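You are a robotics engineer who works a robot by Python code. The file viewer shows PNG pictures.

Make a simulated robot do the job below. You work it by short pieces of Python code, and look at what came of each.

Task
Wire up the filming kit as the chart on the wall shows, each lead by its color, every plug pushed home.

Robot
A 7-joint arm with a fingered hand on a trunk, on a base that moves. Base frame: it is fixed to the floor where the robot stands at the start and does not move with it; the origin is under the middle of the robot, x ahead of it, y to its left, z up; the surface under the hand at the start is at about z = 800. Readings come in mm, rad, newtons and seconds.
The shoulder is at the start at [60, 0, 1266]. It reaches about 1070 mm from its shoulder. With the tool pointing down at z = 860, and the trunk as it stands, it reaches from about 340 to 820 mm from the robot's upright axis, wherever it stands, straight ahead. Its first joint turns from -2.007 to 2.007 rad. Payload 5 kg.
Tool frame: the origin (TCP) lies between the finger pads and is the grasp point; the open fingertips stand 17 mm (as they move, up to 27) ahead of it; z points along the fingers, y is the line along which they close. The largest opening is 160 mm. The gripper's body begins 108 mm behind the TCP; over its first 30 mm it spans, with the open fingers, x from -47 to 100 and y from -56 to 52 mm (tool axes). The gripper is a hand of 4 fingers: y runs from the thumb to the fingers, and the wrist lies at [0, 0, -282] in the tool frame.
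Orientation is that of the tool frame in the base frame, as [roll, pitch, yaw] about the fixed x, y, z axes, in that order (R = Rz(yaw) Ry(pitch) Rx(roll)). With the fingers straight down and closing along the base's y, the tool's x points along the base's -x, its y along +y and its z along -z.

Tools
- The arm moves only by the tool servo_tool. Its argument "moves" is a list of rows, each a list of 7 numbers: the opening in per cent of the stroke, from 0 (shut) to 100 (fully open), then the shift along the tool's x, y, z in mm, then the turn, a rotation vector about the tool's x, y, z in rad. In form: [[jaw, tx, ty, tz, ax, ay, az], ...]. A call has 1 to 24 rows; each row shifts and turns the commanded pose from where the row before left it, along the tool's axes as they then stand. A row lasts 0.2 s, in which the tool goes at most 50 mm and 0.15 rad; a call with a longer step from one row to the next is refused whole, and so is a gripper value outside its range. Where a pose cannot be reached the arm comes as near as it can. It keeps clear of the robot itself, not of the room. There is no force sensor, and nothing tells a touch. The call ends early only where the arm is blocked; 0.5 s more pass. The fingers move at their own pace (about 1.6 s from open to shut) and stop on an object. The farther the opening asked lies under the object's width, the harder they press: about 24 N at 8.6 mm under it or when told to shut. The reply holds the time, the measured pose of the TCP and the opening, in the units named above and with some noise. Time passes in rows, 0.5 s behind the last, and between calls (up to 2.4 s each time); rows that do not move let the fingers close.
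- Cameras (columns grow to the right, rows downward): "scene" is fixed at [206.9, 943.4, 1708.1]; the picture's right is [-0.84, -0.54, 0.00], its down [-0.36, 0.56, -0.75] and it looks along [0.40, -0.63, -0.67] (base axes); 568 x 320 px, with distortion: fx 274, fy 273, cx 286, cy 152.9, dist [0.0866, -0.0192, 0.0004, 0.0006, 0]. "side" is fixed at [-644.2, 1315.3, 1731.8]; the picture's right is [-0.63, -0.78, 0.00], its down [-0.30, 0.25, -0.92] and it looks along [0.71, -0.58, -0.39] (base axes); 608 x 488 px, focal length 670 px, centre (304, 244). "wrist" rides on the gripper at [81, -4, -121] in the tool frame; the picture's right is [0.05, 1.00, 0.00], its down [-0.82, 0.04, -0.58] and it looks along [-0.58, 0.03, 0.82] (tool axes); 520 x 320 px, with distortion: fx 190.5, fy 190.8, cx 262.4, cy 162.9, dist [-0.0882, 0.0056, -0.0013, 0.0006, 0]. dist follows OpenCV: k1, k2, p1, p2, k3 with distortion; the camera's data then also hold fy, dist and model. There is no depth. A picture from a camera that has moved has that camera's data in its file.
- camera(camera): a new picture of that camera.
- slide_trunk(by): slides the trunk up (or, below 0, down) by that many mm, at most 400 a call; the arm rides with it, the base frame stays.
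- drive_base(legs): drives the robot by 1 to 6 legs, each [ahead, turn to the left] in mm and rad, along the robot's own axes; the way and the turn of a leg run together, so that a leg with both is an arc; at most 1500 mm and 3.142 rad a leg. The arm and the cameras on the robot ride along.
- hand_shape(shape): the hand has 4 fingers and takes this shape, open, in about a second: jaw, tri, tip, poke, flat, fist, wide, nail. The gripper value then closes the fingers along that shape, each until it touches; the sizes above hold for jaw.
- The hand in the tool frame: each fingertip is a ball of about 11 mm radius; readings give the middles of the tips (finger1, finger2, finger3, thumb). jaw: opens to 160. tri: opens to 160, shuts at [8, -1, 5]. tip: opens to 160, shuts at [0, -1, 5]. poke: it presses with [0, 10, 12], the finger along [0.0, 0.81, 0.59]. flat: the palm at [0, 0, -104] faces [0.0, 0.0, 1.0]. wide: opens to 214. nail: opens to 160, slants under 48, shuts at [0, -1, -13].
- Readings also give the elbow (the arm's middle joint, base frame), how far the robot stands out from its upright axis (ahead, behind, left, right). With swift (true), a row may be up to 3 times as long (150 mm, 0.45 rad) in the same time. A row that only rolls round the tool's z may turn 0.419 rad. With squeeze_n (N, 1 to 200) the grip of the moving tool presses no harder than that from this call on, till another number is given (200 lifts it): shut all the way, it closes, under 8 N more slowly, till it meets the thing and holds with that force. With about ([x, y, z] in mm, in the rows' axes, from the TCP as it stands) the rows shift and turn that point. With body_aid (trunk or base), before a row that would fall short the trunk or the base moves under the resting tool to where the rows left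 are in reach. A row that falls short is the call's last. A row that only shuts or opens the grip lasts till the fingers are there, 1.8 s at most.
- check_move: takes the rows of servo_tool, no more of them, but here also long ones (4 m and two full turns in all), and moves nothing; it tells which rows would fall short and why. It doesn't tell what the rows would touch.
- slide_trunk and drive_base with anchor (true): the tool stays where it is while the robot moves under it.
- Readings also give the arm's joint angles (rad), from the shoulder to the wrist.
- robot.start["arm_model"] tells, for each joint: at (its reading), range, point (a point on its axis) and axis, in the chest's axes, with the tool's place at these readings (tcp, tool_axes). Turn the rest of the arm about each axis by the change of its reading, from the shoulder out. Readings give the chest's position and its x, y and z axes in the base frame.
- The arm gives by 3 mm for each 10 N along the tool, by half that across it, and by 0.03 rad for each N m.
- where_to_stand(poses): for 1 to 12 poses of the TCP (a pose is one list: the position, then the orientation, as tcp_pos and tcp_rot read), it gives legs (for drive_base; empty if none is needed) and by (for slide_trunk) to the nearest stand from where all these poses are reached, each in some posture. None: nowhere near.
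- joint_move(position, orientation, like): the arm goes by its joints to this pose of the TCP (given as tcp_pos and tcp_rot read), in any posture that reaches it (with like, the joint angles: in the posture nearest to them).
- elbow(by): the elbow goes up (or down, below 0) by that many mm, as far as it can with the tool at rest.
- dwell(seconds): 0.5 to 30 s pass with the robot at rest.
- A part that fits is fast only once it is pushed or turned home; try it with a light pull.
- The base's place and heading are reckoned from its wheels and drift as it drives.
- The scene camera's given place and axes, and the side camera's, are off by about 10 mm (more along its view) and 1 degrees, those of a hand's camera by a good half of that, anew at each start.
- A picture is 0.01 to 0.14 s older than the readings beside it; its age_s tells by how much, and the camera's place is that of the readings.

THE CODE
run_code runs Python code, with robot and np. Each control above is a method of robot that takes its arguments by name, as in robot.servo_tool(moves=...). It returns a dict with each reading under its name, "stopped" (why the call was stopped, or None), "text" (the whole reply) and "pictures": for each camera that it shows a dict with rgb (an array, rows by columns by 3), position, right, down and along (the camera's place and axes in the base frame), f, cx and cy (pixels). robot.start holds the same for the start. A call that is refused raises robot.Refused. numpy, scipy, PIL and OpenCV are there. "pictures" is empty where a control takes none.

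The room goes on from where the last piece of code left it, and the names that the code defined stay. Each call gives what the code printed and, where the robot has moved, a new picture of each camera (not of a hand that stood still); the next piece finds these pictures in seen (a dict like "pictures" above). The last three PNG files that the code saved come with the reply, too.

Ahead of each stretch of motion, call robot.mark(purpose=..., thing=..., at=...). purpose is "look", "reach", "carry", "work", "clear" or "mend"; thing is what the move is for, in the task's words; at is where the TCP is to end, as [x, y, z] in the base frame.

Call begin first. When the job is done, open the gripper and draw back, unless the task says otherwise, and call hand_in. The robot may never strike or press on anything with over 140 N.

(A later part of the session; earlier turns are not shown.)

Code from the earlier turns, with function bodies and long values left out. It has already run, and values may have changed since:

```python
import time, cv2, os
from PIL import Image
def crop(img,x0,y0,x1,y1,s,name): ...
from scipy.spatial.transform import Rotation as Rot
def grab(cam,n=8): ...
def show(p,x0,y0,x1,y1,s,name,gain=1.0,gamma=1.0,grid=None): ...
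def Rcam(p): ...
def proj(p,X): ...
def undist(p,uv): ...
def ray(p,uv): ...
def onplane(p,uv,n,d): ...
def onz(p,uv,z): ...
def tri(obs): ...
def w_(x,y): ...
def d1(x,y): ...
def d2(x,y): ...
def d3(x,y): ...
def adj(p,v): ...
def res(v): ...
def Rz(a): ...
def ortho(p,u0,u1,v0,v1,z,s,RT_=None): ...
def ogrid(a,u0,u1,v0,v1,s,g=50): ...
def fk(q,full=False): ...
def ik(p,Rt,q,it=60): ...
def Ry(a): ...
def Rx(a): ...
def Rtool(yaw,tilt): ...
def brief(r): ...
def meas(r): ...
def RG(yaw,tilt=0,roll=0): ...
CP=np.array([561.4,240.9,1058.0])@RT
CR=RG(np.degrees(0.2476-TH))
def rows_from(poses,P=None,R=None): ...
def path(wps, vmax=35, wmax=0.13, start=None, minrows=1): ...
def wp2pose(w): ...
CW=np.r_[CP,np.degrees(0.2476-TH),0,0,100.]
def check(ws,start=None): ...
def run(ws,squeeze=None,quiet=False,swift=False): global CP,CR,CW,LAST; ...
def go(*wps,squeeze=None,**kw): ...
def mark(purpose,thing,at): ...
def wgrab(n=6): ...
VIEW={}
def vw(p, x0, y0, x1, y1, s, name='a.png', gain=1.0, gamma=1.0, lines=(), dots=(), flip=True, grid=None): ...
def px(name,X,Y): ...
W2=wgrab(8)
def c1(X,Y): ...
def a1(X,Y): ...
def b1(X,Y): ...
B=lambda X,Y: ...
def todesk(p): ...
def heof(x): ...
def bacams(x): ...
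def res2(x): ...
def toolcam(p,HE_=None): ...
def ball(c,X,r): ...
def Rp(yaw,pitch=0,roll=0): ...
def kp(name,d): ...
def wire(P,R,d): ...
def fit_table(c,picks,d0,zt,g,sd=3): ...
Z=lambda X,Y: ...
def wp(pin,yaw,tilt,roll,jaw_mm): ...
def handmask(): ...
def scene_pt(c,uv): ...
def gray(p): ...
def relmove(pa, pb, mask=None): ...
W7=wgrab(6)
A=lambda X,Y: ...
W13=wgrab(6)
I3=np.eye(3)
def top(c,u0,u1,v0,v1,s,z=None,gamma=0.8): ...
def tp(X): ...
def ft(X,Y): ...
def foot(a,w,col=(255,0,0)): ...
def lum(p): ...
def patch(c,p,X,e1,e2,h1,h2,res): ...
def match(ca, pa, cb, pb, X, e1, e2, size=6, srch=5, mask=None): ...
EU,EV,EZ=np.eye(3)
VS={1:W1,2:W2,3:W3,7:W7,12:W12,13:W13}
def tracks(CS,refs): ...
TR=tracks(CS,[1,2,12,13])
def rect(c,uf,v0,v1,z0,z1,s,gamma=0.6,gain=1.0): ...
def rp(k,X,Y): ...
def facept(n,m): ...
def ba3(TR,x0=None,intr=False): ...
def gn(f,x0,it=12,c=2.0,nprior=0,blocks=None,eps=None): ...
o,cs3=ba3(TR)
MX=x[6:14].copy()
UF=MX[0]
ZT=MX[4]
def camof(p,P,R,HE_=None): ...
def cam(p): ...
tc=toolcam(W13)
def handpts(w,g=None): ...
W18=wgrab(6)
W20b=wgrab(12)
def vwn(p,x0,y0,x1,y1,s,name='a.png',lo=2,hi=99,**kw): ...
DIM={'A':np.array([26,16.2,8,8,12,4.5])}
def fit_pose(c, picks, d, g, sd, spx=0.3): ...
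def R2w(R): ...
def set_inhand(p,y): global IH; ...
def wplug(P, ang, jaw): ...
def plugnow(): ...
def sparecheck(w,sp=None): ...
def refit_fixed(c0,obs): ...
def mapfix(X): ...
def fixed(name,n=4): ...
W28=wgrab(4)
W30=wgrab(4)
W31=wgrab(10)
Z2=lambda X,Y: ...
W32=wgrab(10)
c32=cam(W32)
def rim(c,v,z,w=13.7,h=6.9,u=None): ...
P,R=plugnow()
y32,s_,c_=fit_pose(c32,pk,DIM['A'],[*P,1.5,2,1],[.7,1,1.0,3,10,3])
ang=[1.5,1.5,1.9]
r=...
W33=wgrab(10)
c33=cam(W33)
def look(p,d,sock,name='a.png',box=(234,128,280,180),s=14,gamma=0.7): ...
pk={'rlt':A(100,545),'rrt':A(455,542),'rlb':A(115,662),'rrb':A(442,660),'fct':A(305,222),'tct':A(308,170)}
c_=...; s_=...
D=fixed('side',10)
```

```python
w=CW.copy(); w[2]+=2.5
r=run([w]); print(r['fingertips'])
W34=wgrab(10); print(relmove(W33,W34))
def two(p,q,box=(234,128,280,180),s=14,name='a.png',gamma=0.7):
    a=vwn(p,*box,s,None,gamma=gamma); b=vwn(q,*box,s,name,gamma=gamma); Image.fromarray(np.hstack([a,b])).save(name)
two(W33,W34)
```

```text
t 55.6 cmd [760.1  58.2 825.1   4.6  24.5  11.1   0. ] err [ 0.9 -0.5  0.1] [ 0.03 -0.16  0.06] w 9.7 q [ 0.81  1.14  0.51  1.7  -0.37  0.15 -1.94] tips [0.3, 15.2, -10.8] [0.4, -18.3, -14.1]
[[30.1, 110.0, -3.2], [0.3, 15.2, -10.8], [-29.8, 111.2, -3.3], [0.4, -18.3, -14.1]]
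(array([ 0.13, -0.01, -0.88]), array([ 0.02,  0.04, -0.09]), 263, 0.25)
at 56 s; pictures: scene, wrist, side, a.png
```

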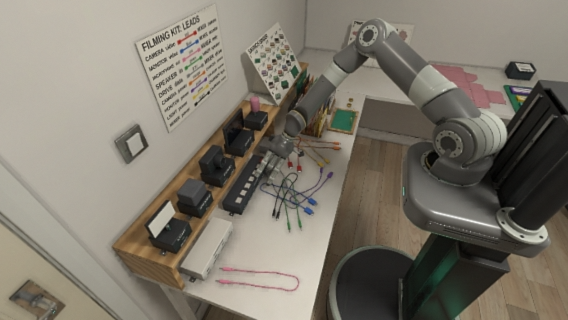

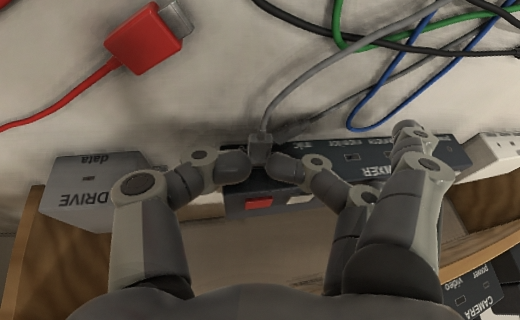

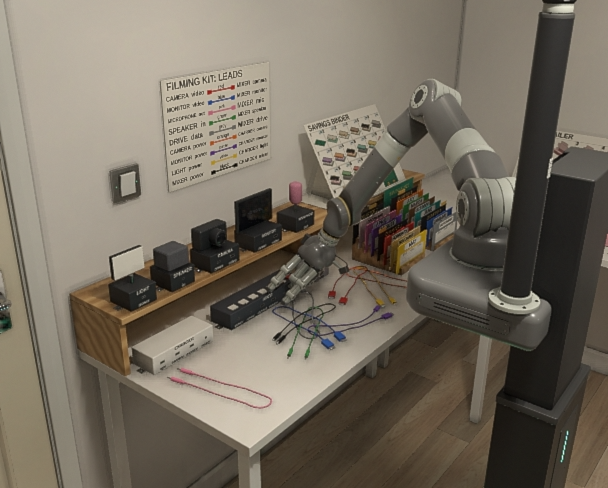

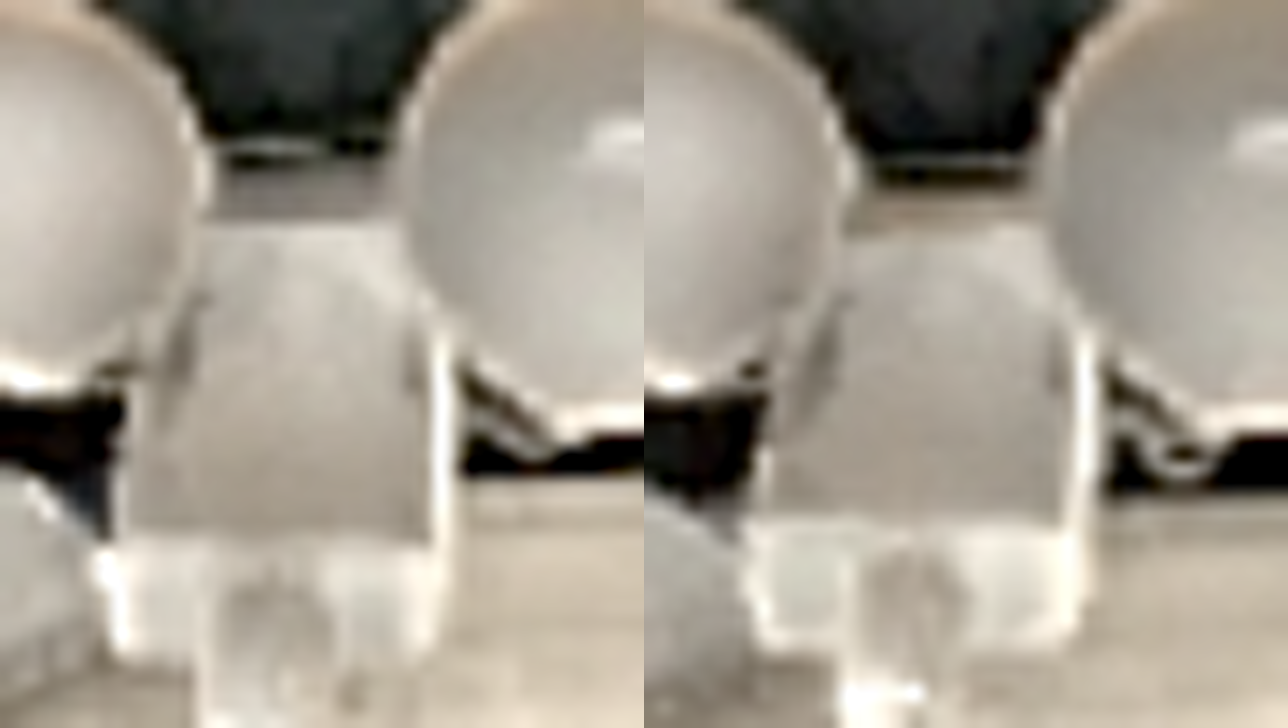

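```python
w=CW.copy(); w[2]+=1.3
r=run([w]*6,squeeze=16); print(r['fingertips']); W35=wgrab(6); print(relmove(W34,W35))
w1=w.copy(); w1[0]+=2.5; w2=w.copy(); w2[0]+=5
r=run([w1,w2]); print(r['fingertips']); W36=wgrab(8); print(relmove(W34,W36))
two(W35,W36)
```

```text
t 57.3 cmd [760.1  58.2 826.4   4.6  24.5  11.1   0. ] err [-0.1  0.8  0.9] [ 0.34 -0.22  0.2 ] w 8.1 q [ 0.82  1.14  0.52  1.7  -0.37  0.16 -1.95] tips [0.2, 15.2, -12.0] [0.4, -18.3, -14.1]
[[30.3, 94.4, 3.8], [0.2, 15.2, -12.0], [-29.5, 100.2, 2.5], [0.4, -18.3, -14.1]]
(array([-0.14,  0.59,  1.11]), array([ 0.4 , -0.19,  0.17]), 263, 0.43)
t 58.6 cmd [765.1  58.2 826.4   4.6  24.5  11.1   0. ] err [-2.6  0.9  1.3] [ 0.55 -0.11  0.35] w 7.9 q [ 0.82  1.14  0.52  1.7  -0.38  0.17 -1.96] tips [0.2, 15.2, -12.0] [0.4, -18.3, -14.1]
[[29.7, 93.7, 4.3], [0.2, 15.2, -12.0], [-29.5, 100.2, 2.5], [0.4, -18.3, -14.1]]
(array([-2.68,  0.27,  1.6 ]), array([ 0.43, -0.08,  0.37]), 257, 0.55)
at 59 s; pictures: scene, wrist, side, a.png
```

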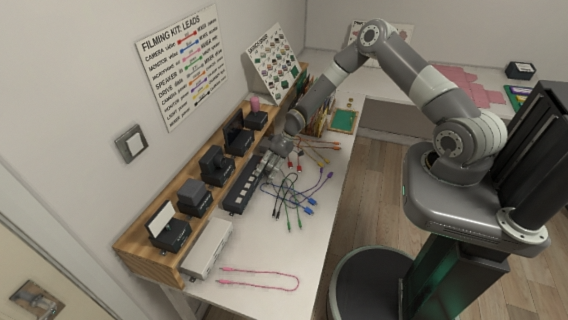

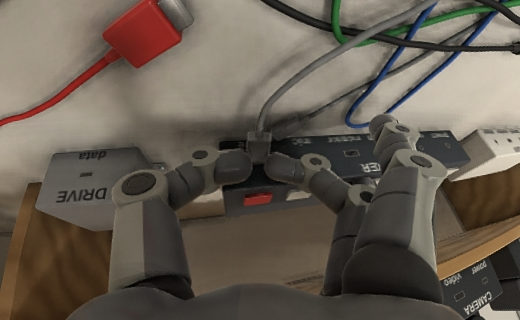

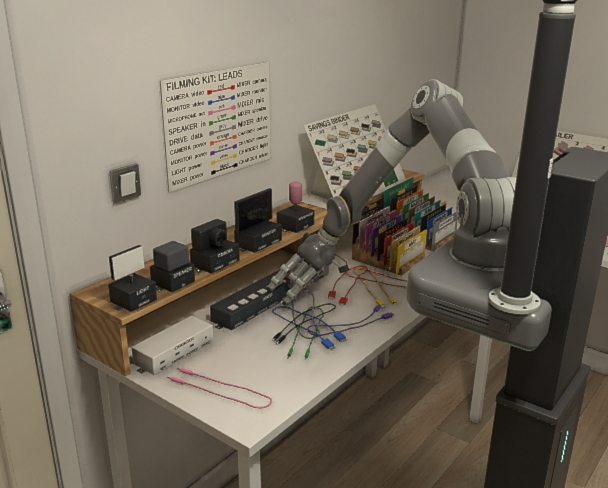

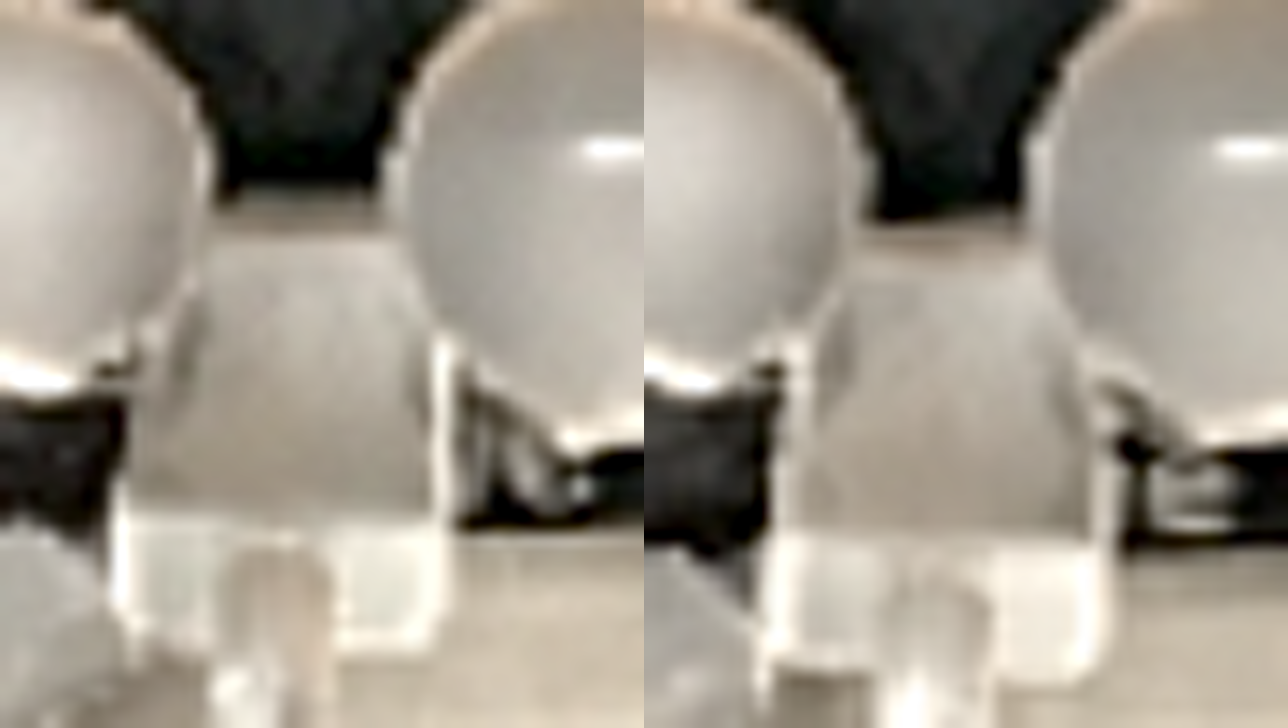

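```python
ims=[]
for c,uv,z in [(cs3[13],(668,105),3),(cs3[13],(503,36),3),(cs3[2],(503,36),3),(cs3[1],(503,36),3),(cs3[1],(545,-52),3),(cs3[13],(545,-52),3),(cs3[1],(680,-2),5),(cam(W28),(678,-2),5)]:
    a=ortho(c,uv[0]-25,uv[0]+25,uv[1]-32,uv[1]+18,ZT+z+3,7,I3); ims.append(a[:350,:350])
Image.fromarray(np.vstack([np.hstack(ims[:4]),np.hstack(ims[4:])])).save('a.png')
```

```text
at 59 s; pictures: a.png
```

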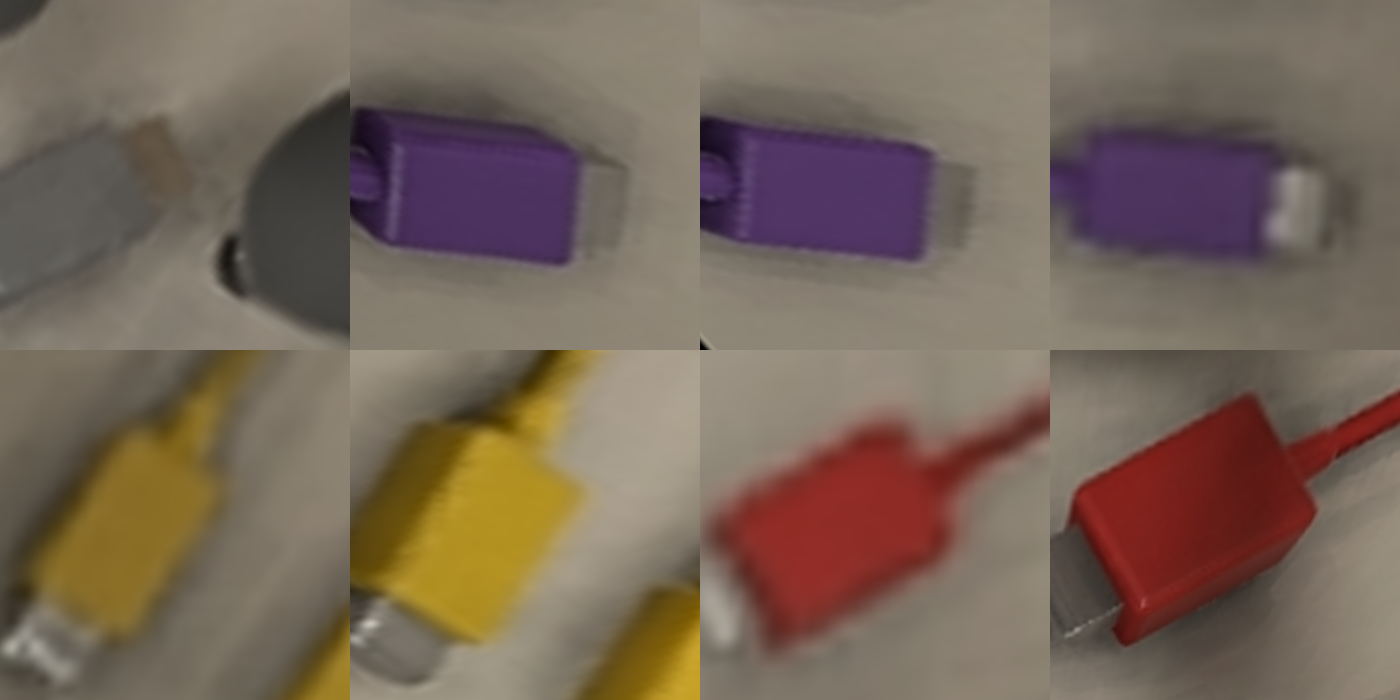

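```python
def tile(items,name='a.png',size=500,cols=3,gamma=0.7):
    global TILES; TILES=[]; ims=[]
    for i,(p,cx,cy,h) in enumerate(items):
        s=size//(2*h); x0=int(np.clip(cx-h,0,520-2*h)); y0=int(np.clip(cy-h,0,320-2*h))
        a=vw(p,x0,y0,x0+2*h,y0+2*h,s,None,gamma=gamma); b=np.zeros((size,size,3),np.uint8); b[:a.shape[0],:a.shape[1]]=a; ims.append(b); TILES.append((x0,y0,s,a.shape[1],a.shape[0],size,cols))
    while len(ims)%cols: ims.append(np.zeros((size,size,3),np.uint8))
    Image.fromarray(np.vstack([np.hstack(ims[i:i+cols]) for i in range(0,len(ims),cols)])).save(name)
def tpx(X,Y):
    size,cols=TILES[0][5:]; i=int(Y//size)*cols+int(X//size); x0,y0,s,w,h=TILES[i][:5]; X%=size; Y%=size
    return np.array([x0+(w-1-X+0.5)/s-0.5,y0+(h-1-Y+0.5)/s-0.5])
tile([(W13,62,45,25),(W13,97,85,25),(W13,62,137,25),(W2,52,33,25),(W2,96,64,25),(W13,33,137,25)],'a.png')
tile([(W28,168,77,50),(W33,152,42,50),(W18,165,92,35)],'b.png')
```

```text
at 59 s; pictures: a.png, b.png
```

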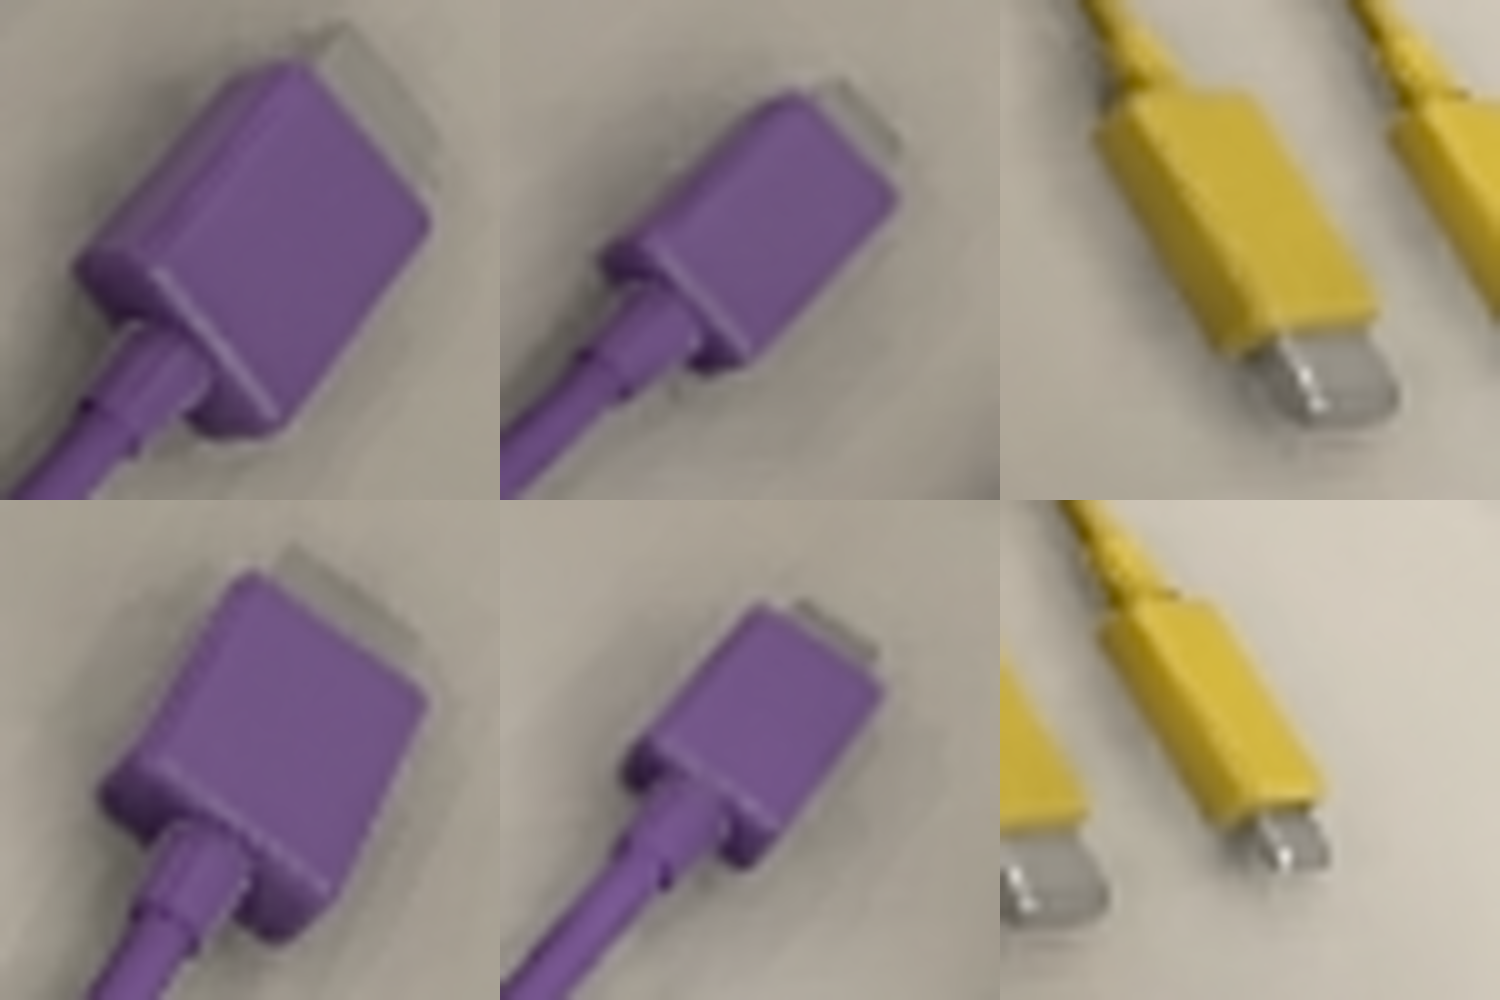

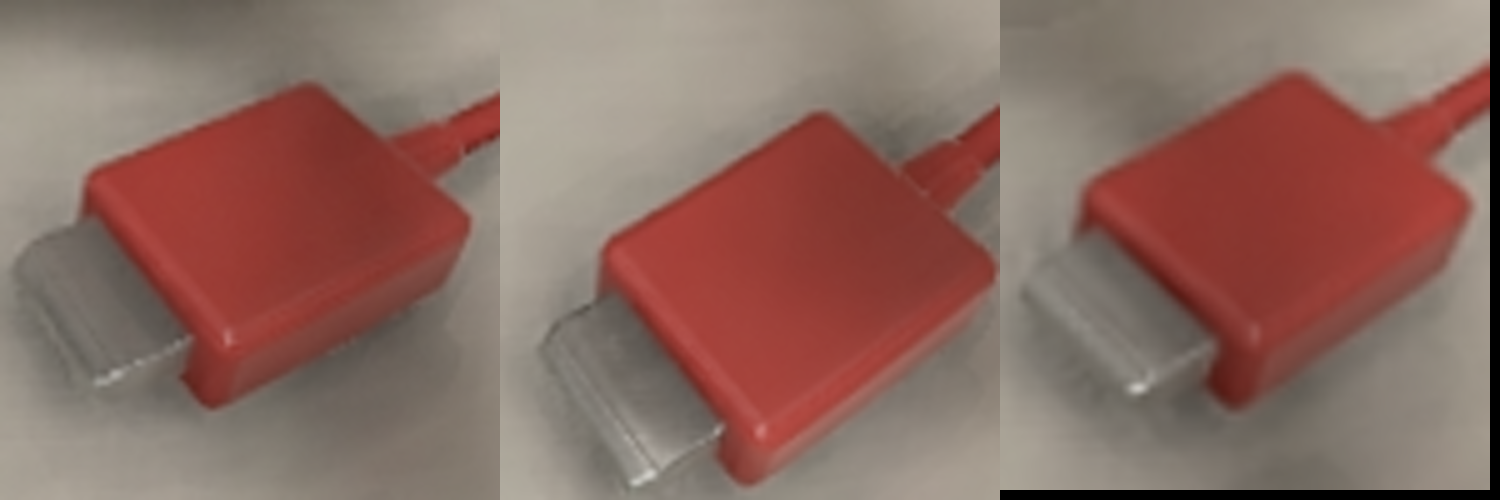

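```python
def tq(x0,y0,s,w,X,Y): return np.array([x0+(w-1-X+0.5)/s-0.5,y0+(w-1-Y+0.5)/s-0.5])
def kp2(name,d):
    if name[0]=='n':
        l,w,h,cl,ct=d[3:8]; return np.array([l+cl,{'l':w/2-ct,'r':-w/2+ct,'c':0}[name[1]],{'t':h/2-ct,'b':-h/2+ct,'c':0}[name[2]]])
    return kp(name,d[:6])
def fit_dims(sets,d0,sd):
    def f(x):
        d=x[:8]; r=[(d-d0)/sd]
        for i,(c,pk,g) in enumerate(sets):
            y=x[8+4*i:12+4*i]; P=np.array([y[0],y[1],ZT+d[2]/2+y[3]]); R=Rp(y[2]); r.append([y[3]/0.3])
            r+= [(proj(c,P+R@kp2(k,d))-uv)/0.4 for k,uv in pk.items()]
        return np.concatenate(r)
    o=gn(f,np.r_[d0,np.concatenate([np.r_[s[2],0] for s in sets])],nprior=8); print(o.x.round(1),o.sd[:8].round(1),round(o.cost,1)); return o.x[:8]
mk=lambda x0,y0,s,d: {k:tq(x0,y0,s,500,*v_) for k,v_ in d.items()}
yel=mk(37,112,10,{'rlt':(258,88),'rrt':(133,85),'flt':(385,314),'frt':(258,322),'rrb':(90,135),'frb':(228,365),'trt':(311,384),'nrt':(321,408),'nlt':(398,398),'tlt':(396,378)})
pa13=mk(37,20,10,{'rlt':(148,258),'rrt':(287,432),'flt':(298,52),'frt':(436,222),'rlb':(68,266),'rrb':(208,440),'tlt':(345,20),'trt':(445,142)})
pa2=mk(27,8,10,{'rlt':(148,250),'rrt':(338,402),'flt':(248,62),'frt':(434,200),'rlb':(92,298),'rrb':(280,450),'tlt':(292,42),'trt':(422,138)})
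dA8=fit_dims([(cs3[13],yel,[535,-42,147]),(cs3[13],pa13,[503,22,-92]),(cs3[2],pa2,[503,22,-92])],np.array([27,16.5,9,9,12,4.5,2.5,1]),np.array([3,2,2,3,.5,.3,2,.5]))
pc13=mk(72,60,10,{'rlt':(140,242),'rrt':(250,365),'flt':(297,85),'frt':(404,197),'rlb':(93,262),'rrb':(205,380),'tlt':(340,78),'trt':(403,148)})
pc2=mk(71,39,10,{'rlt':(143,233),'rrt':(280,333),'flt':(262,97),'frt':(390,190),'rlb':(115,275),'rrb':(245,375),'tlt':(302,98),'trt':(380,153)})
yc=mk(8,112,10,{'rlt':(213,103),'rrt':(133,98),'flt':(327,293),'frt':(243,303),'rrb':(97,130),'frb':(218,335),'nrt':(287,358),'nlt':(330,355)})
dC8=fit_dims([(cs3[13],pc13,[543,20,-92]),(cs3[2],pc2,[543,20,-92]),(cs3[13],yc,[514,-75,147])],np.array([24,12,7,6,8.3,2.5,1.5,.6]),np.array([3,2,2,3,.5,.3,1,.3]))
h28=mk(118,27,5,{'flt':(229,354),'frt':(80,175),'rlt':(478,218),'rrt':(312,76),'flb':(210,414),'rlb':(448,290),'tlt':(122,373),'nlt':(100,383),'nrt':(15,262),'trt':(35,238)})
h18=mk(130,57,7,{'flt':(254,336),'frt':(78,185),'rlt':(479,202),'rrt':(297,65),'flb':(230,414),'rlb':(452,275),'tlt':(158,380),'nlt':(137,390),'nrt':(22,282)})
h18={k:v_+10/7 for k,v_ in h18.items()}; h18={k:v_-20/7 for k,v_ in h18.items()}
dH8=fit_dims([(cam(W28),h28,[676,10,112]),(cam(W18),h18,[676,10,112])],np.array([29,21,11,8,14,4.5,2,.8]),np.array([3,3,2,3,1,.3,2,.5]))
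```

```text
[ 26.3  16.    7.6   7.1  11.9   4.8   1.7   0.7 532.6 -44.6 146.5  -0.  499.1  22.9 -95.3   0.  499.1  23.1 -96.1   0. ] [0.3 0.2 0.2 0.3 0.2 0.3 0.4 0.2] 31.4
[ 24.8  12.1   5.8   5.5   7.8   2.6   0.4   0.5 538.9  19.3 -94.7   0.  538.9  19.5 -95.5   0.  510.4 -79.1 145.5  -0. ] [0.3 0.2 0.3 0.4 0.3 0.3 0.5 0.2] 19.6
[ 29.1  20.    9.1   7.   14.    4.5   2.3   0.8 673.5   8.2 119.4  -0.1 671.6   9.4 118.6   0. ] [0.2 0.2 0.2 0.2 0.2 0.3 0.2 0.1] 25.7
at 59 s; pictures: none, as the robot has not moved
```

```python
DIM={'A':np.array([26.2,16,7.7,7.3,12,4.5,1.7,0.7]),'C':np.array([24.8,12.1,6,5.3,8.2,2.5,0.9,0.45]),'H':np.array([29.1,20,9.1,7.1,14,4.5,2.2,0.8])}
_kp=kp
def kp(name,d):
    if name[0]=='n':
        l,w,h,cl,ct=d[3:8]; return np.array([l+cl,{'l':w/2-ct,'r':-w/2+ct,'c':0}[name[1]],{'t':h/2-ct,'b':-h/2+ct,'c':0}[name[2]]])
    return _kp(name,d[:6])
def wire(P,R,d):
    K=lambda *n: np.array([P+R@kp(k,d) for k in n])
    return [K('rlt','rrt','frt','flt','rlt','rlb','rrb','rrt'),K('tlt','nlt','nrt','trt')]
W36=wgrab(16); c36=cam(W36)
Image.fromarray(np.vstack([rect(cam(p),UF,10,335,792,856,4) for p in (W34,W36)])).save('b.png')
vwn(W36,234,124,282,178,18,'a.png',gamma=1.0,lo=10);
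```

```text
at 62 s; pictures: b.png, a.png
```

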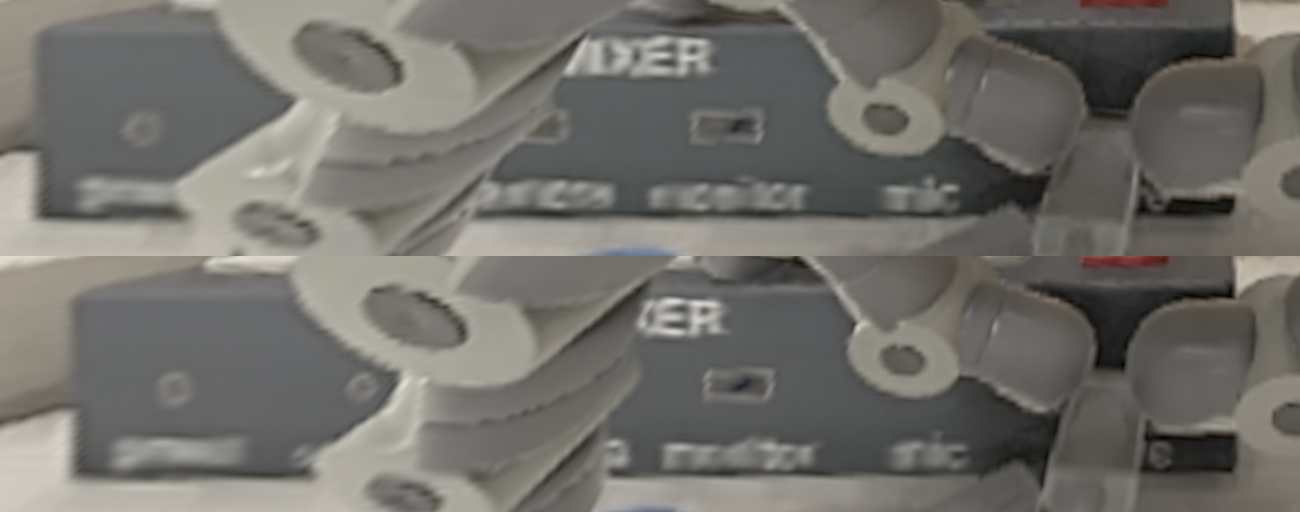

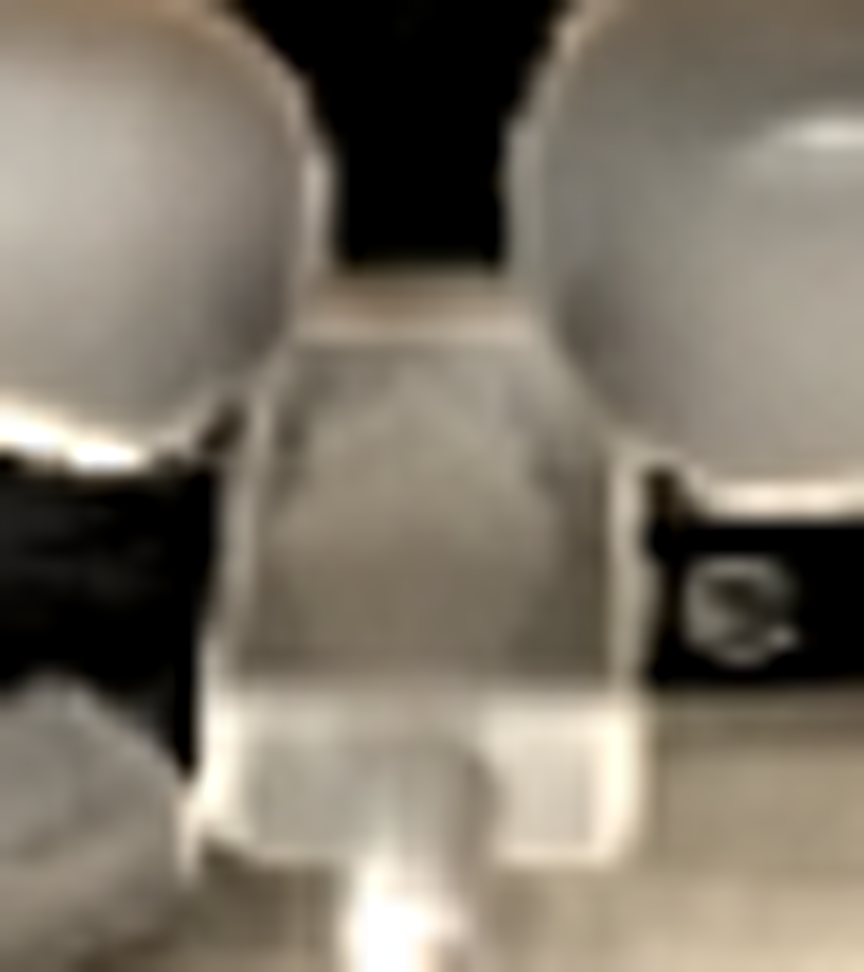

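```python
FEAT={}
def uface(v_): return UF+MX[1]*(v_-170)
FEAT['mixer']=[np.array([uface(v_),v_,z]) for v_,z in [(MX[2]-48.277*k,825.25) for k in range(6)]+[(MX[2]-48.277*k+d_,809.5) for k in range(6) for d_ in (-7,7)]+[(169,842),(186,842)]]+[np.array([782.5,56.5+40.2*k+d_,852]) for k in range(7) for d_ in (-11,11)]
REFS={'mixer':[(cs3[k],VS[k]) for k in (2,7,13,3)]}
def hand_mask(p):
    m=np.full((320,520),255,np.uint8); t=p['tips']
    def cap(a,b,r):
        for s in np.linspace(0,1,8): cv2.fillPoly(m,[ball(tc,np.array(a)*(1-s)+np.array(b)*s,r).astype(np.int32)],0)
    for i in (0,2):
        x_,y_,z_=t[i]; mid=[x_,45+(y_-45)*0.62+6,-104+(z_+104)*0.55]; cap(t[i],mid,14); cap(mid,[x_,45,-100],15)
    for i,sg in ((1,1),(3,-1)):
        x_,y_,z_=t[i]; k1=[0,y_+sg*24,z_-12]; k2=[0,y_*0.5+sg*58,-55]; cap(t[i],k1,14); cap(k1,k2,16); cap(k2,[0,sg*48,-100],18)
    cv2.fillPoly(m,[np.array([(0,320),(60,300),(150,280),(400,280),(520,312),(520,320)],np.int32)],0)
    return m
def locate(p,dev,g=None,verbose=True,refs=None,feats=None):
    # the hand's true pose for picture p from patches on a device front; stored in p['TP'], p['TR']
    y=np.r_[0.6*(p['tcp']-p['CP']),0.8*Rot.from_matrix(p['R']@p['CR'].T).as_rotvec()]; pri=y.copy(); m=hand_mask(p)
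    C=lambda y: camof(p,p['CP']+y[:3],Rot.from_rotvec(y[3:]).as_matrix()@p['CR'])
    for it in range(2):
        X=[];U=[]
        for Xi in (FEAT[dev] if feats is None else feats):
            got=[]
            for ca,pa in (REFS[dev] if refs is None else refs):
                if 'hm' not in pa: pa['hm']=hand_mask(pa)
                uv=proj(ca,Xi)
                if not(6<uv[0]<514 and 6<uv[1]<314) or pa['hm'][int(uv[1])-4:int(uv[1])+5,int(uv[0])-4:int(uv[0])+5].min()==0: continue
                rr=match(ca,pa,C(y),p,Xi,EV,EZ,size=5,srch=4 if it==0 else 2,mask=m)
                if rr and rr[1]>0.75: got.append(rr[0])
            if got: X.append(Xi); U.append(np.median(got,0))
        if len(X)<2: print('locate: too few',len(X)); break
        X=np.array(X); U=np.array(U)
        o=gn(lambda y: np.r_[(y-pri)/np.r_[[.8]*3,[.002]*3],((proj(C(y),X)-U)/0.3).ravel()],y,nprior=6,it=7); y=o.x
    p['TP']=p['CP']+y[:3]; p['TR']=Rot.from_rotvec(y[3:]).as_matrix()@p['CR']
    if verbose and len(X)>=2: print('locate',y[:3].round(2),np.degrees(y[3:]).round(2),'sd',o.sd[:3].round(2),'n',len(X),'res',np.abs(o.fun[6:]*0.3).mean().round(2))
    return C(y)
for p in (W20b,W31,W32,W33,W34,W35,W36):
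    c=locate(p,'mixer'); p['c']=c
VIEW['z']=(232,128,16,800,1024,True); print('socket from W31',onplane(W31['c'],[Z(360,186),Z(362,286)],[1,0,0],uface(56)).mean(0)-[0,6.85,0])
VIEW['z']=(232,132,18,900,1080,True); print('socket from W20',onplane(W20b['c'],Z(508,195),[1,0,0],uface(56)))
vw(W36,0,0,520,320,2,'a.png',lines=[(k[:,0].astype(float),(255,0,0)) for k in cv2.findContours(255-hand_mask(W36),cv2.RETR_LIST,cv2.CHAIN_APPROX_SIMPLE)[0]],dots=[(proj(W36['c'],FEAT['mixer']),(0,255,0))]);
```

```text
locate [ 1.4   2.65 -0.28] [0.   0.03 0.13] sd [0.6  0.25 0.28] n 4 res 0.59
locate [-1.84  4.03  0.56] [-0.05 -0.05  0.12] sd [0.67 0.22 0.27] n 4 res 0.44
locate: too few 1
locate: too few 1
locate: too few 1
locate [-0.62  0.66  2.18] [ 0.4  -0.2   0.24] sd [0.49 0.39 0.39] n 2 res 0.17
locate [-1.29  0.9   1.62] [ 0.45 -0.09  0.28] sd [0.61 0.37 0.46] n 2 res 0.16
socket from W31 [774.227  59.742 824.92 ]
socket from W20 [774.227  58.792 825.456]
at 62 s; pictures: a.png
```

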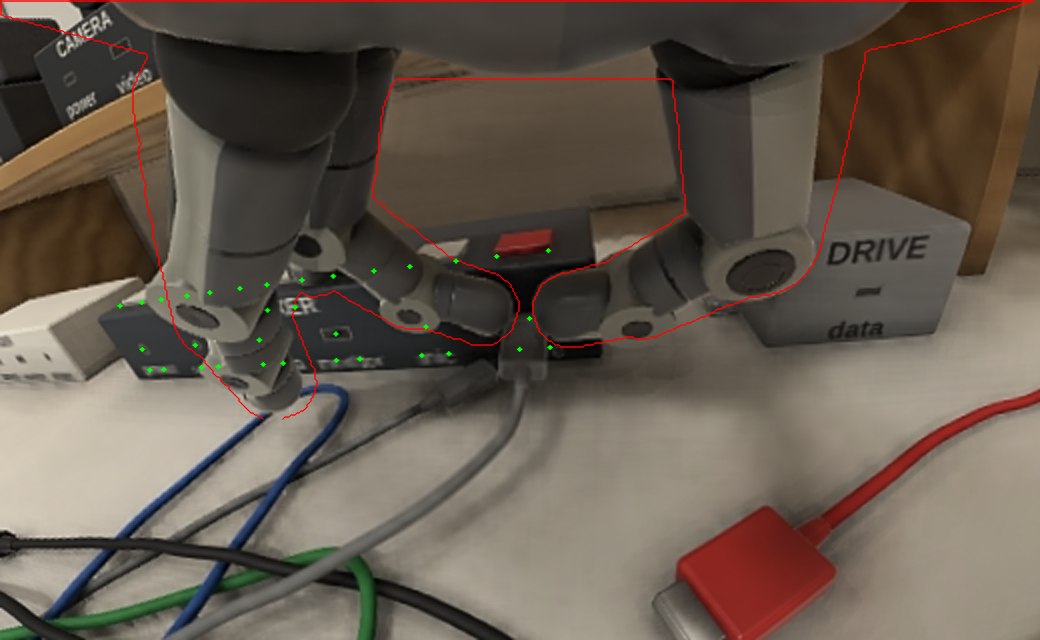

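```python
UU=822.5  # upper fronts, to be refined
FACES=[(None,29,326,ZT,ZT+47),(None,386,590,ZT,ZT+47),(None,-116,-43,ZT,ZT+47)]
def scene3(c,uv,table=True):
    d=np.atleast_2d(ray(c,uv)); X=np.atleast_2d(onz(c,uv,ZT+2.5)); kind=np.zeros(len(X),int)
    if table: kind[(d[:,2]<-0.15)&(X[:,0]<UF-6)&(X[:,0]>435)&(X[:,1]>-255)&(X[:,1]<620)]=1
    for u_,v0,v1,z0,z1 in FACES:
        F=np.atleast_2d(onplane(c,uv,[1,-MX[1],0],(UF if u_ is None else u_)-MX[1]*170))
        ok=(d[:,0]>0.1)&(F[:,1]>v0-1)&(F[:,1]<v1+1)&(F[:,2]>z0-1)&(F[:,2]<z1-3); X[ok]=F[ok]; kind[ok]=2
    return X,kind
def best(p): 
    if 'TP' not in p:
        p['TP']=p['CP']+0.5*(p['tcp']-p['CP']); p['TR']=Rot.from_rotvec(0.7*Rot.from_matrix(p['R']@p['CR'].T).as_rotvec()).as_matrix()@p['CR']
    return camof(p,p['TP'],p['TR'])
def hm(p):
    if 'hm2' not in p:
        m=hand_mask(p); cv2.rectangle(m,(240,115),(278,180),0,-1); p['hm2']=m
    return p['hm2']
def track(p,ref,table=True,verbose=True):
    ca=best(ref); g=np.clip(np.log(ref['img'].mean(2)+20)*100-330,0,255).astype(np.uint8)
    f=cv2.goodFeaturesToTrack(g,260,0.003,5,mask=cv2.erode(hm(ref),np.ones((7,7))))[:,0]
    X,kind=scene3(ca,f,table)
    pri=np.r_[0.6*(p['tcp']-p['CP']),0.8*Rot.from_matrix(p['R']@p['CR'].T).as_rotvec()]; y=pri.copy()
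    C=lambda y: camof(p,p['CP']+y[:3],Rot.from_rotvec(y[3:]).as_matrix()@p['CR'])
    for it in range(2):
        XX=[];U=[];S_=[]
        for Xi,k in zip(X[kind>0],kind[kind>0]):
            rr=match(ca,ref,C(y),p,Xi,*((EV,EZ) if k==2 else (EU,EV)),size=4,srch=4 if it==0 else 1.5,mask=hm(p))
            if rr and rr[1]>0.85: XX.append(Xi); U.append(rr[0]); S_.append(0.25 if k==2 else 1.0)
        if len(XX)<3: print('track: too few'); break
        XX,U,S_=np.array(XX),np.array(U),np.array(S_)
        o=gn(lambda y: np.r_[(y-pri)/np.r_[[1.]*3,[.002]*3],((proj(C(y),XX)-U)/S_[:,None]).ravel()],y,nprior=6,it=7,c=1.5); y=o.x
    p['TP']=p['CP']+y[:3]; p['TR']=Rot.from_rotvec(y[3:]).as_matrix()@p['CR']
    if verbose and len(XX)>=3: print('track',y[:3].round(2),np.degrees(y[3:]).round(2),'sd',o.sd[:3].round(2),'n',(S_<.5).sum(),(S_>.5).sum(),'res',np.median(np.abs(o.fun[6:].reshape(-1,2)[S_<.5])*0.25).round(2))
    return C(y)
for p in (W20b,W31,W32,W33,W34,W35,W36): p.pop('TP',None)
VIEW['z']=(232,128,16,800,1024,True); SK=onplane(best(W31),[Z(360,186),Z(362,286)],[1,0,0],uface(56)).mean(0)-[0,6.85,0]; print('socket',SK, W31['TP']-W31['CP'])
t=time.time()
for p in (W20b,W32,W33,W34,W35,W36): track(p,W31)
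print(time.time()-t)
VIEW['z']=(232,132,18,900,1080,True); print('socket from W20',onplane(best(W20b),Z(508,195),[1,0,0],uface(56)))
vwn(W36,234,124,282,178,18,None); VIEW['z']=(234,124,18,864,972,True)
pk={'rlt':Z(198,690),'rrt':Z(648,695),'rlb':Z(205,865),'rrb':Z(632,868),'fct':Z(420,325)}
for nu in (0,2,4.5):
    y36,s_,c_=fit_pose(best(W36),pk,DIM['A'],[SK[0]-9+nu,56,826,1.5,4,5],[.2,3,3,5,10,5]); print(nu,y36.round(1),round(c_,1),'nose',(y36[:3]+Rp(*y36[3:])@[9,0,0]).round(1),'pads',(Rp(*y36[3:]).T@(W36['TP']+W36['TR']@np.array([0,-1.5,-13])-y36[:3])).round(1))
```

```text
socket [774.227  56.104 824.971] [-0.711  0.566  0.09 ]
track [ 0.49 -0.27 -0.09] [0.03 0.05 0.08] sd [0.1  0.12 0.12] n 16 12 res 0.09
track [-1.21  0.12  1.3 ] [0.01 0.11 0.14] sd [0.07 0.09 0.06] n 21 44 res 0.09
track [ 0.29 -0.08  1.13] [ 0.03 -0.02  0.18] sd [0.07 0.1  0.06] n 21 30 res 0.11
track [ 0.41 -0.1   0.25] [ 0.04 -0.01  0.08] sd [0.08 0.11 0.07] n 19 30 res 0.09
track [0.36 0.47 1.39] [ 0.44 -0.15  0.25] sd [0.09 0.11 0.07] n 17 27 res 0.09
track [-1.58  0.11  1.97] [ 0.55 -0.04  0.54] sd [0.11 0.14 0.09] n 15 19 res 0.11
4.6831324100494385
socket from W20 [774.227  55.863 825.195]
0 [765.   57.6 826.3   6.6   2.4   9.7] 30.7 nose [773.9  58.7 826.7] pads [-6.3 -0.5 13.9]
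2 [766.9  58.1 825.1   6.5   3.1   9.7] 44.6 nose [775.9  59.1 825.6] pads [-8.  -0.5 15.3]
4.5 [769.4  58.6 823.6   6.3   3.9   9.7] 65.2 nose [778.3  59.6 824.2] pads [-10.2  -0.5  17.1]
at 62 s; pictures: none, as the robot has not moved
```

```python
def find(p,X): 
    u_=proj(cam(p),X); return (p,int(u_[0]),int(u_[1]))
tile([find(W36,[774.5,-80,825])+(18,),find(W36,[774,153,825])+(18,),find(W7,[773.6,201.5,825])+(18,),find(W28,[774.5,-80,825])+(18,),find(W7,[773.3,298,825])+(18,),find(W30,[774.2,56,825])+(18,)],'a.png',gamma=0.6)
```

```text
at 62 s; pictures: a.png
```

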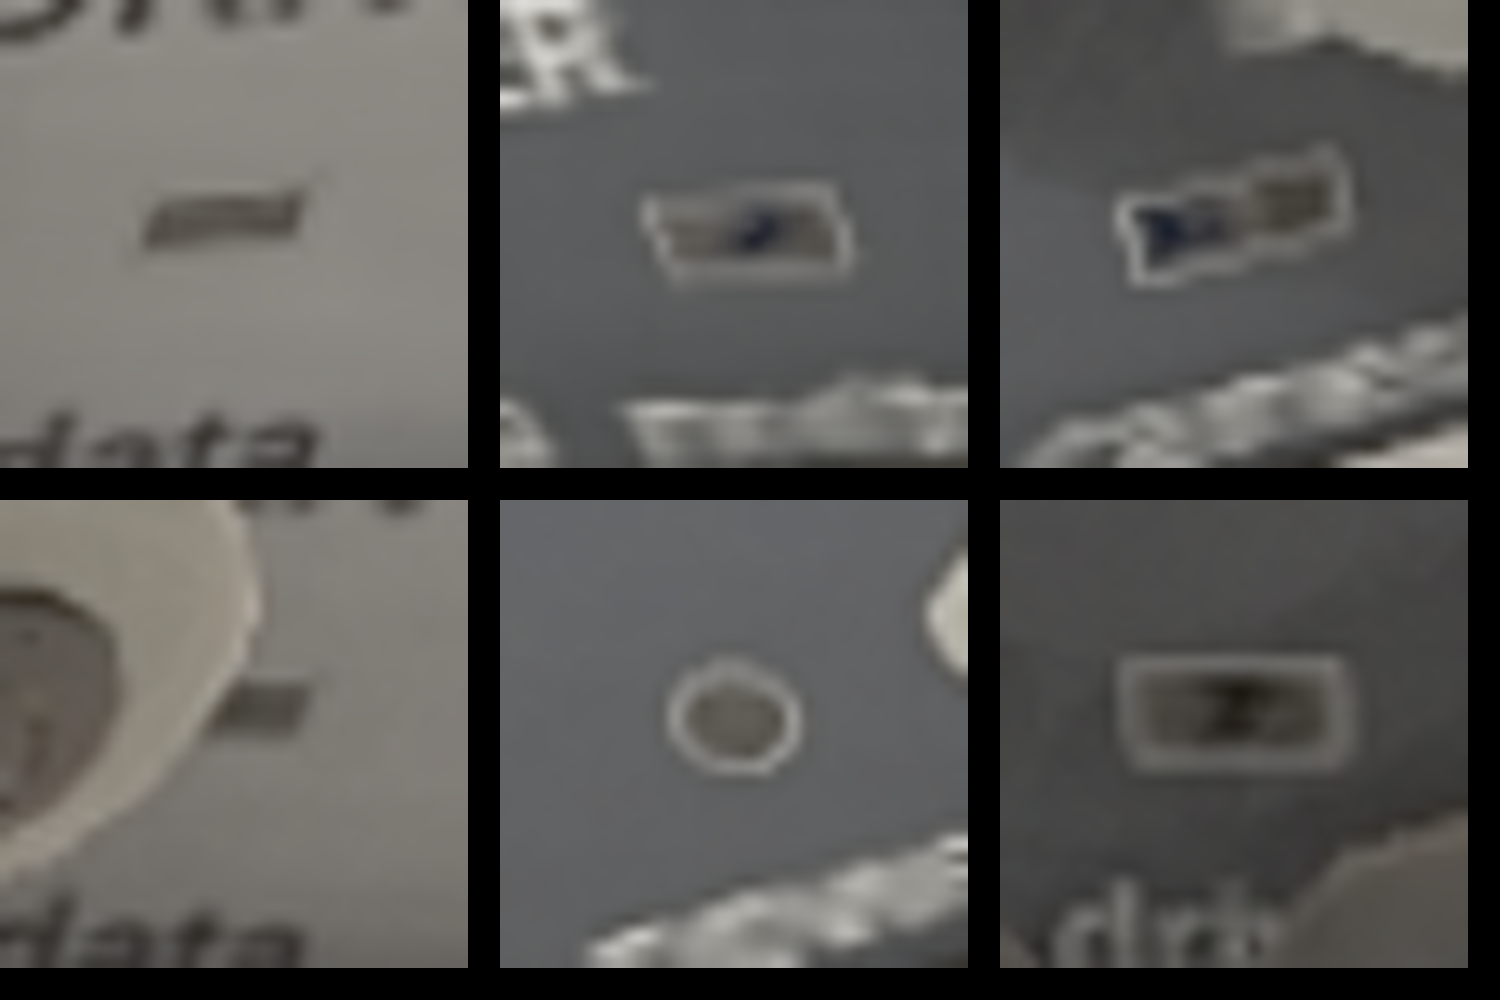

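```python
rows=[]
for Xi,face,ob in TR:
    if face or len(ob)<4: continue
    X,e=tri([(cs3[k],uv) for k,uv in ob.items()])
    if max(np.abs(q).max() for q in e)<0.6:
        k=list(ob)[0]; col=VS[k]['img'][int(round(ob[k][1])),int(round(ob[k][0]))].round()
        rows.append(np.r_[X.round(1),len(ob),col])
rows=np.array(rows); print(rows[np.argsort(rows[:,2])])
# plug corners seen in two views
for nme,a_,b_ in [('A',pa13,pa2),('C',pc13,pc2)]:
    for k in ('rlt','rrt','flt','frt','rlb','rrb'):
        X,e=tri([(cs3[13],a_[k]),(cs3[2],b_[k])]); print(nme,k,X.round(1),e)
```

```text
[[ 543.8   49.9  802.4    4.    40.    21.    53. ]
 [ 593.2 -253.2  803.6    4.    56.    43.    26. ]
 [ 510.6  -71.9  805.2    4.    89.    84.    72. ]
 [ 515.5  -69.3  805.2    4.    77.    64.    33. ]
 [ 508.7  -70.4  805.2    4.   105.   100.    88. ]
 [ 511.  -180.2  805.3    4.   152.   132.   115. ]
 [ 510.7 -180.3  805.5    4.   146.   120.   102. ]
 [ 527.2  -35.7  805.9    4.    87.    82.    73. ]
 [ 634.5  209.7  805.9    4.   117.   112.   102. ]
 [ 629.9   30.2  806.     4.   166.   158.   148. ]
 [ 630.4   28.6  806.2    4.   194.   185.   174. ]
 [ 508.5  -80.8  806.2    4.   100.    86.    48. ]
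 [ 619.4   25.1  806.2    4.   212.   206.   195. ]
 [ 619.3   25.4  806.2    4.   174.   168.   157. ]
 [ 642.8  216.1  806.4    6.    96.    97.   102. ]
 [ 559.3  -60.2  806.5    6.   126.    95.    14. ]
 [ 637.6   18.7  806.7    5.    82.    22.    17. ]
 [ 608.3  160.7  806.8    4.    89.    92.    80. ]
 [ 508.4  -81.7  806.8    4.    96.    79.    27. ]
 [ 533.2  -42.9  807.1    4.   116.   101.    61. ]
 [ 620.4   13.8  807.1    5.    73.    20.    16. ]
 [ 534.2  -41.9  807.1    6.   100.    85.    47. ]
 [ 564.9  -62.2  807.4    4.    95.    73.    10. ]
 [ 547.    42.7  807.4    5.    57.    38.    62. ]
 [ 535.2   16.   807.5    5.   106.    99.    91. ]
 [ 545.    19.1  807.5    4.   101.    85.    95. ]
 [ 515.5 -237.2  807.6    4.   172.    89.    36. ]
 [ 536.8  -41.5  808.1    4.   174.   144.    53. ]
 [ 529.2  -50.4  808.2    4.   121.   101.    40. ]
 [ 533.8   22.   808.2    5.    76.    55.    85. ]
 [ 627.8   -6.3  811.4    4.   108.    48.    36. ]
 [ 626.9  211.9  812.8    4.    60.    61.    62. ]]
A rlt [509.8  49.2 811.1] [array([ 0.1, -0. ]), array([-0.1,  0. ])]
A rrt [493.6  49.6 809.7] [array([ 0.3, -0. ]), array([-0.2,  0.1])]
A flt [507.4  22.6 810.3] [array([-0.,  0.]), array([ 0., -0.])]
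A frt [490.8  23.9 809.6] [array([ 0.1, -0. ]), array([-0.,  0.])]
A rlb [510.1  49.2 803.3] [array([ 0., -0.]), array([-0.,  0.])]
A rrb [493.8  50.  802.4] [array([ 0.2, -0. ]), array([-0.2,  0.1])]
C rlt [547.4  44.8 809.6] [array([ 0.1, -0. ]), array([-0.1,  0. ])]
C rrt [535.2  44.8 808.6] [array([-0.,  0.]), array([ 0., -0.])]
C flt [545.1  19.6 809. ] [array([-0.,  0.]), array([ 0., -0.])]
C frt [532.5  18.5 806.8] [array([ 0.2, -0. ]), array([-0.2,  0.1])]
C rlb [547.3  44.9 803.5] [array([ 0.1, -0. ]), array([-0.1,  0. ])]
C rrb [535.1  44.6 802.4] [array([ 0.4, -0. ]), array([-0.4,  0.1])]
at 62 s; pictures: none, as the robot has not moved
```

```python
S=fixed('scene',16); D=fixed('side',16)
ims=[]
for c in (S,D):
    u_=proj(c,[745,56,825]).astype(int); box=(u_[0]-22,u_[1]-18,u_[0]+22,u_[1]+18)
    L=[(proj(c,l),(0,255,0)) for l in wire(np.array([765.2,57,826.3]),Rp(3,3,5),DIM['A'])]+[(proj(c,[facept(n,MX) for n in ('bl','br','tr','tl')]),(255,0,0))]
    L+=[(ball(c,W36['TP']+W36['TR']@t_,11),(0,160,255)) for t_ in W36['tips']]
    ims.append(np.hstack([vwn(c,*box,16,None,flip=False,gamma=0.7),vwn(c,*box,16,None,flip=False,gamma=0.7,lines=L)]))
Image.fromarray(np.vstack(ims)).save('a.png')
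```

```text
at 62 s; pictures: a.png
```

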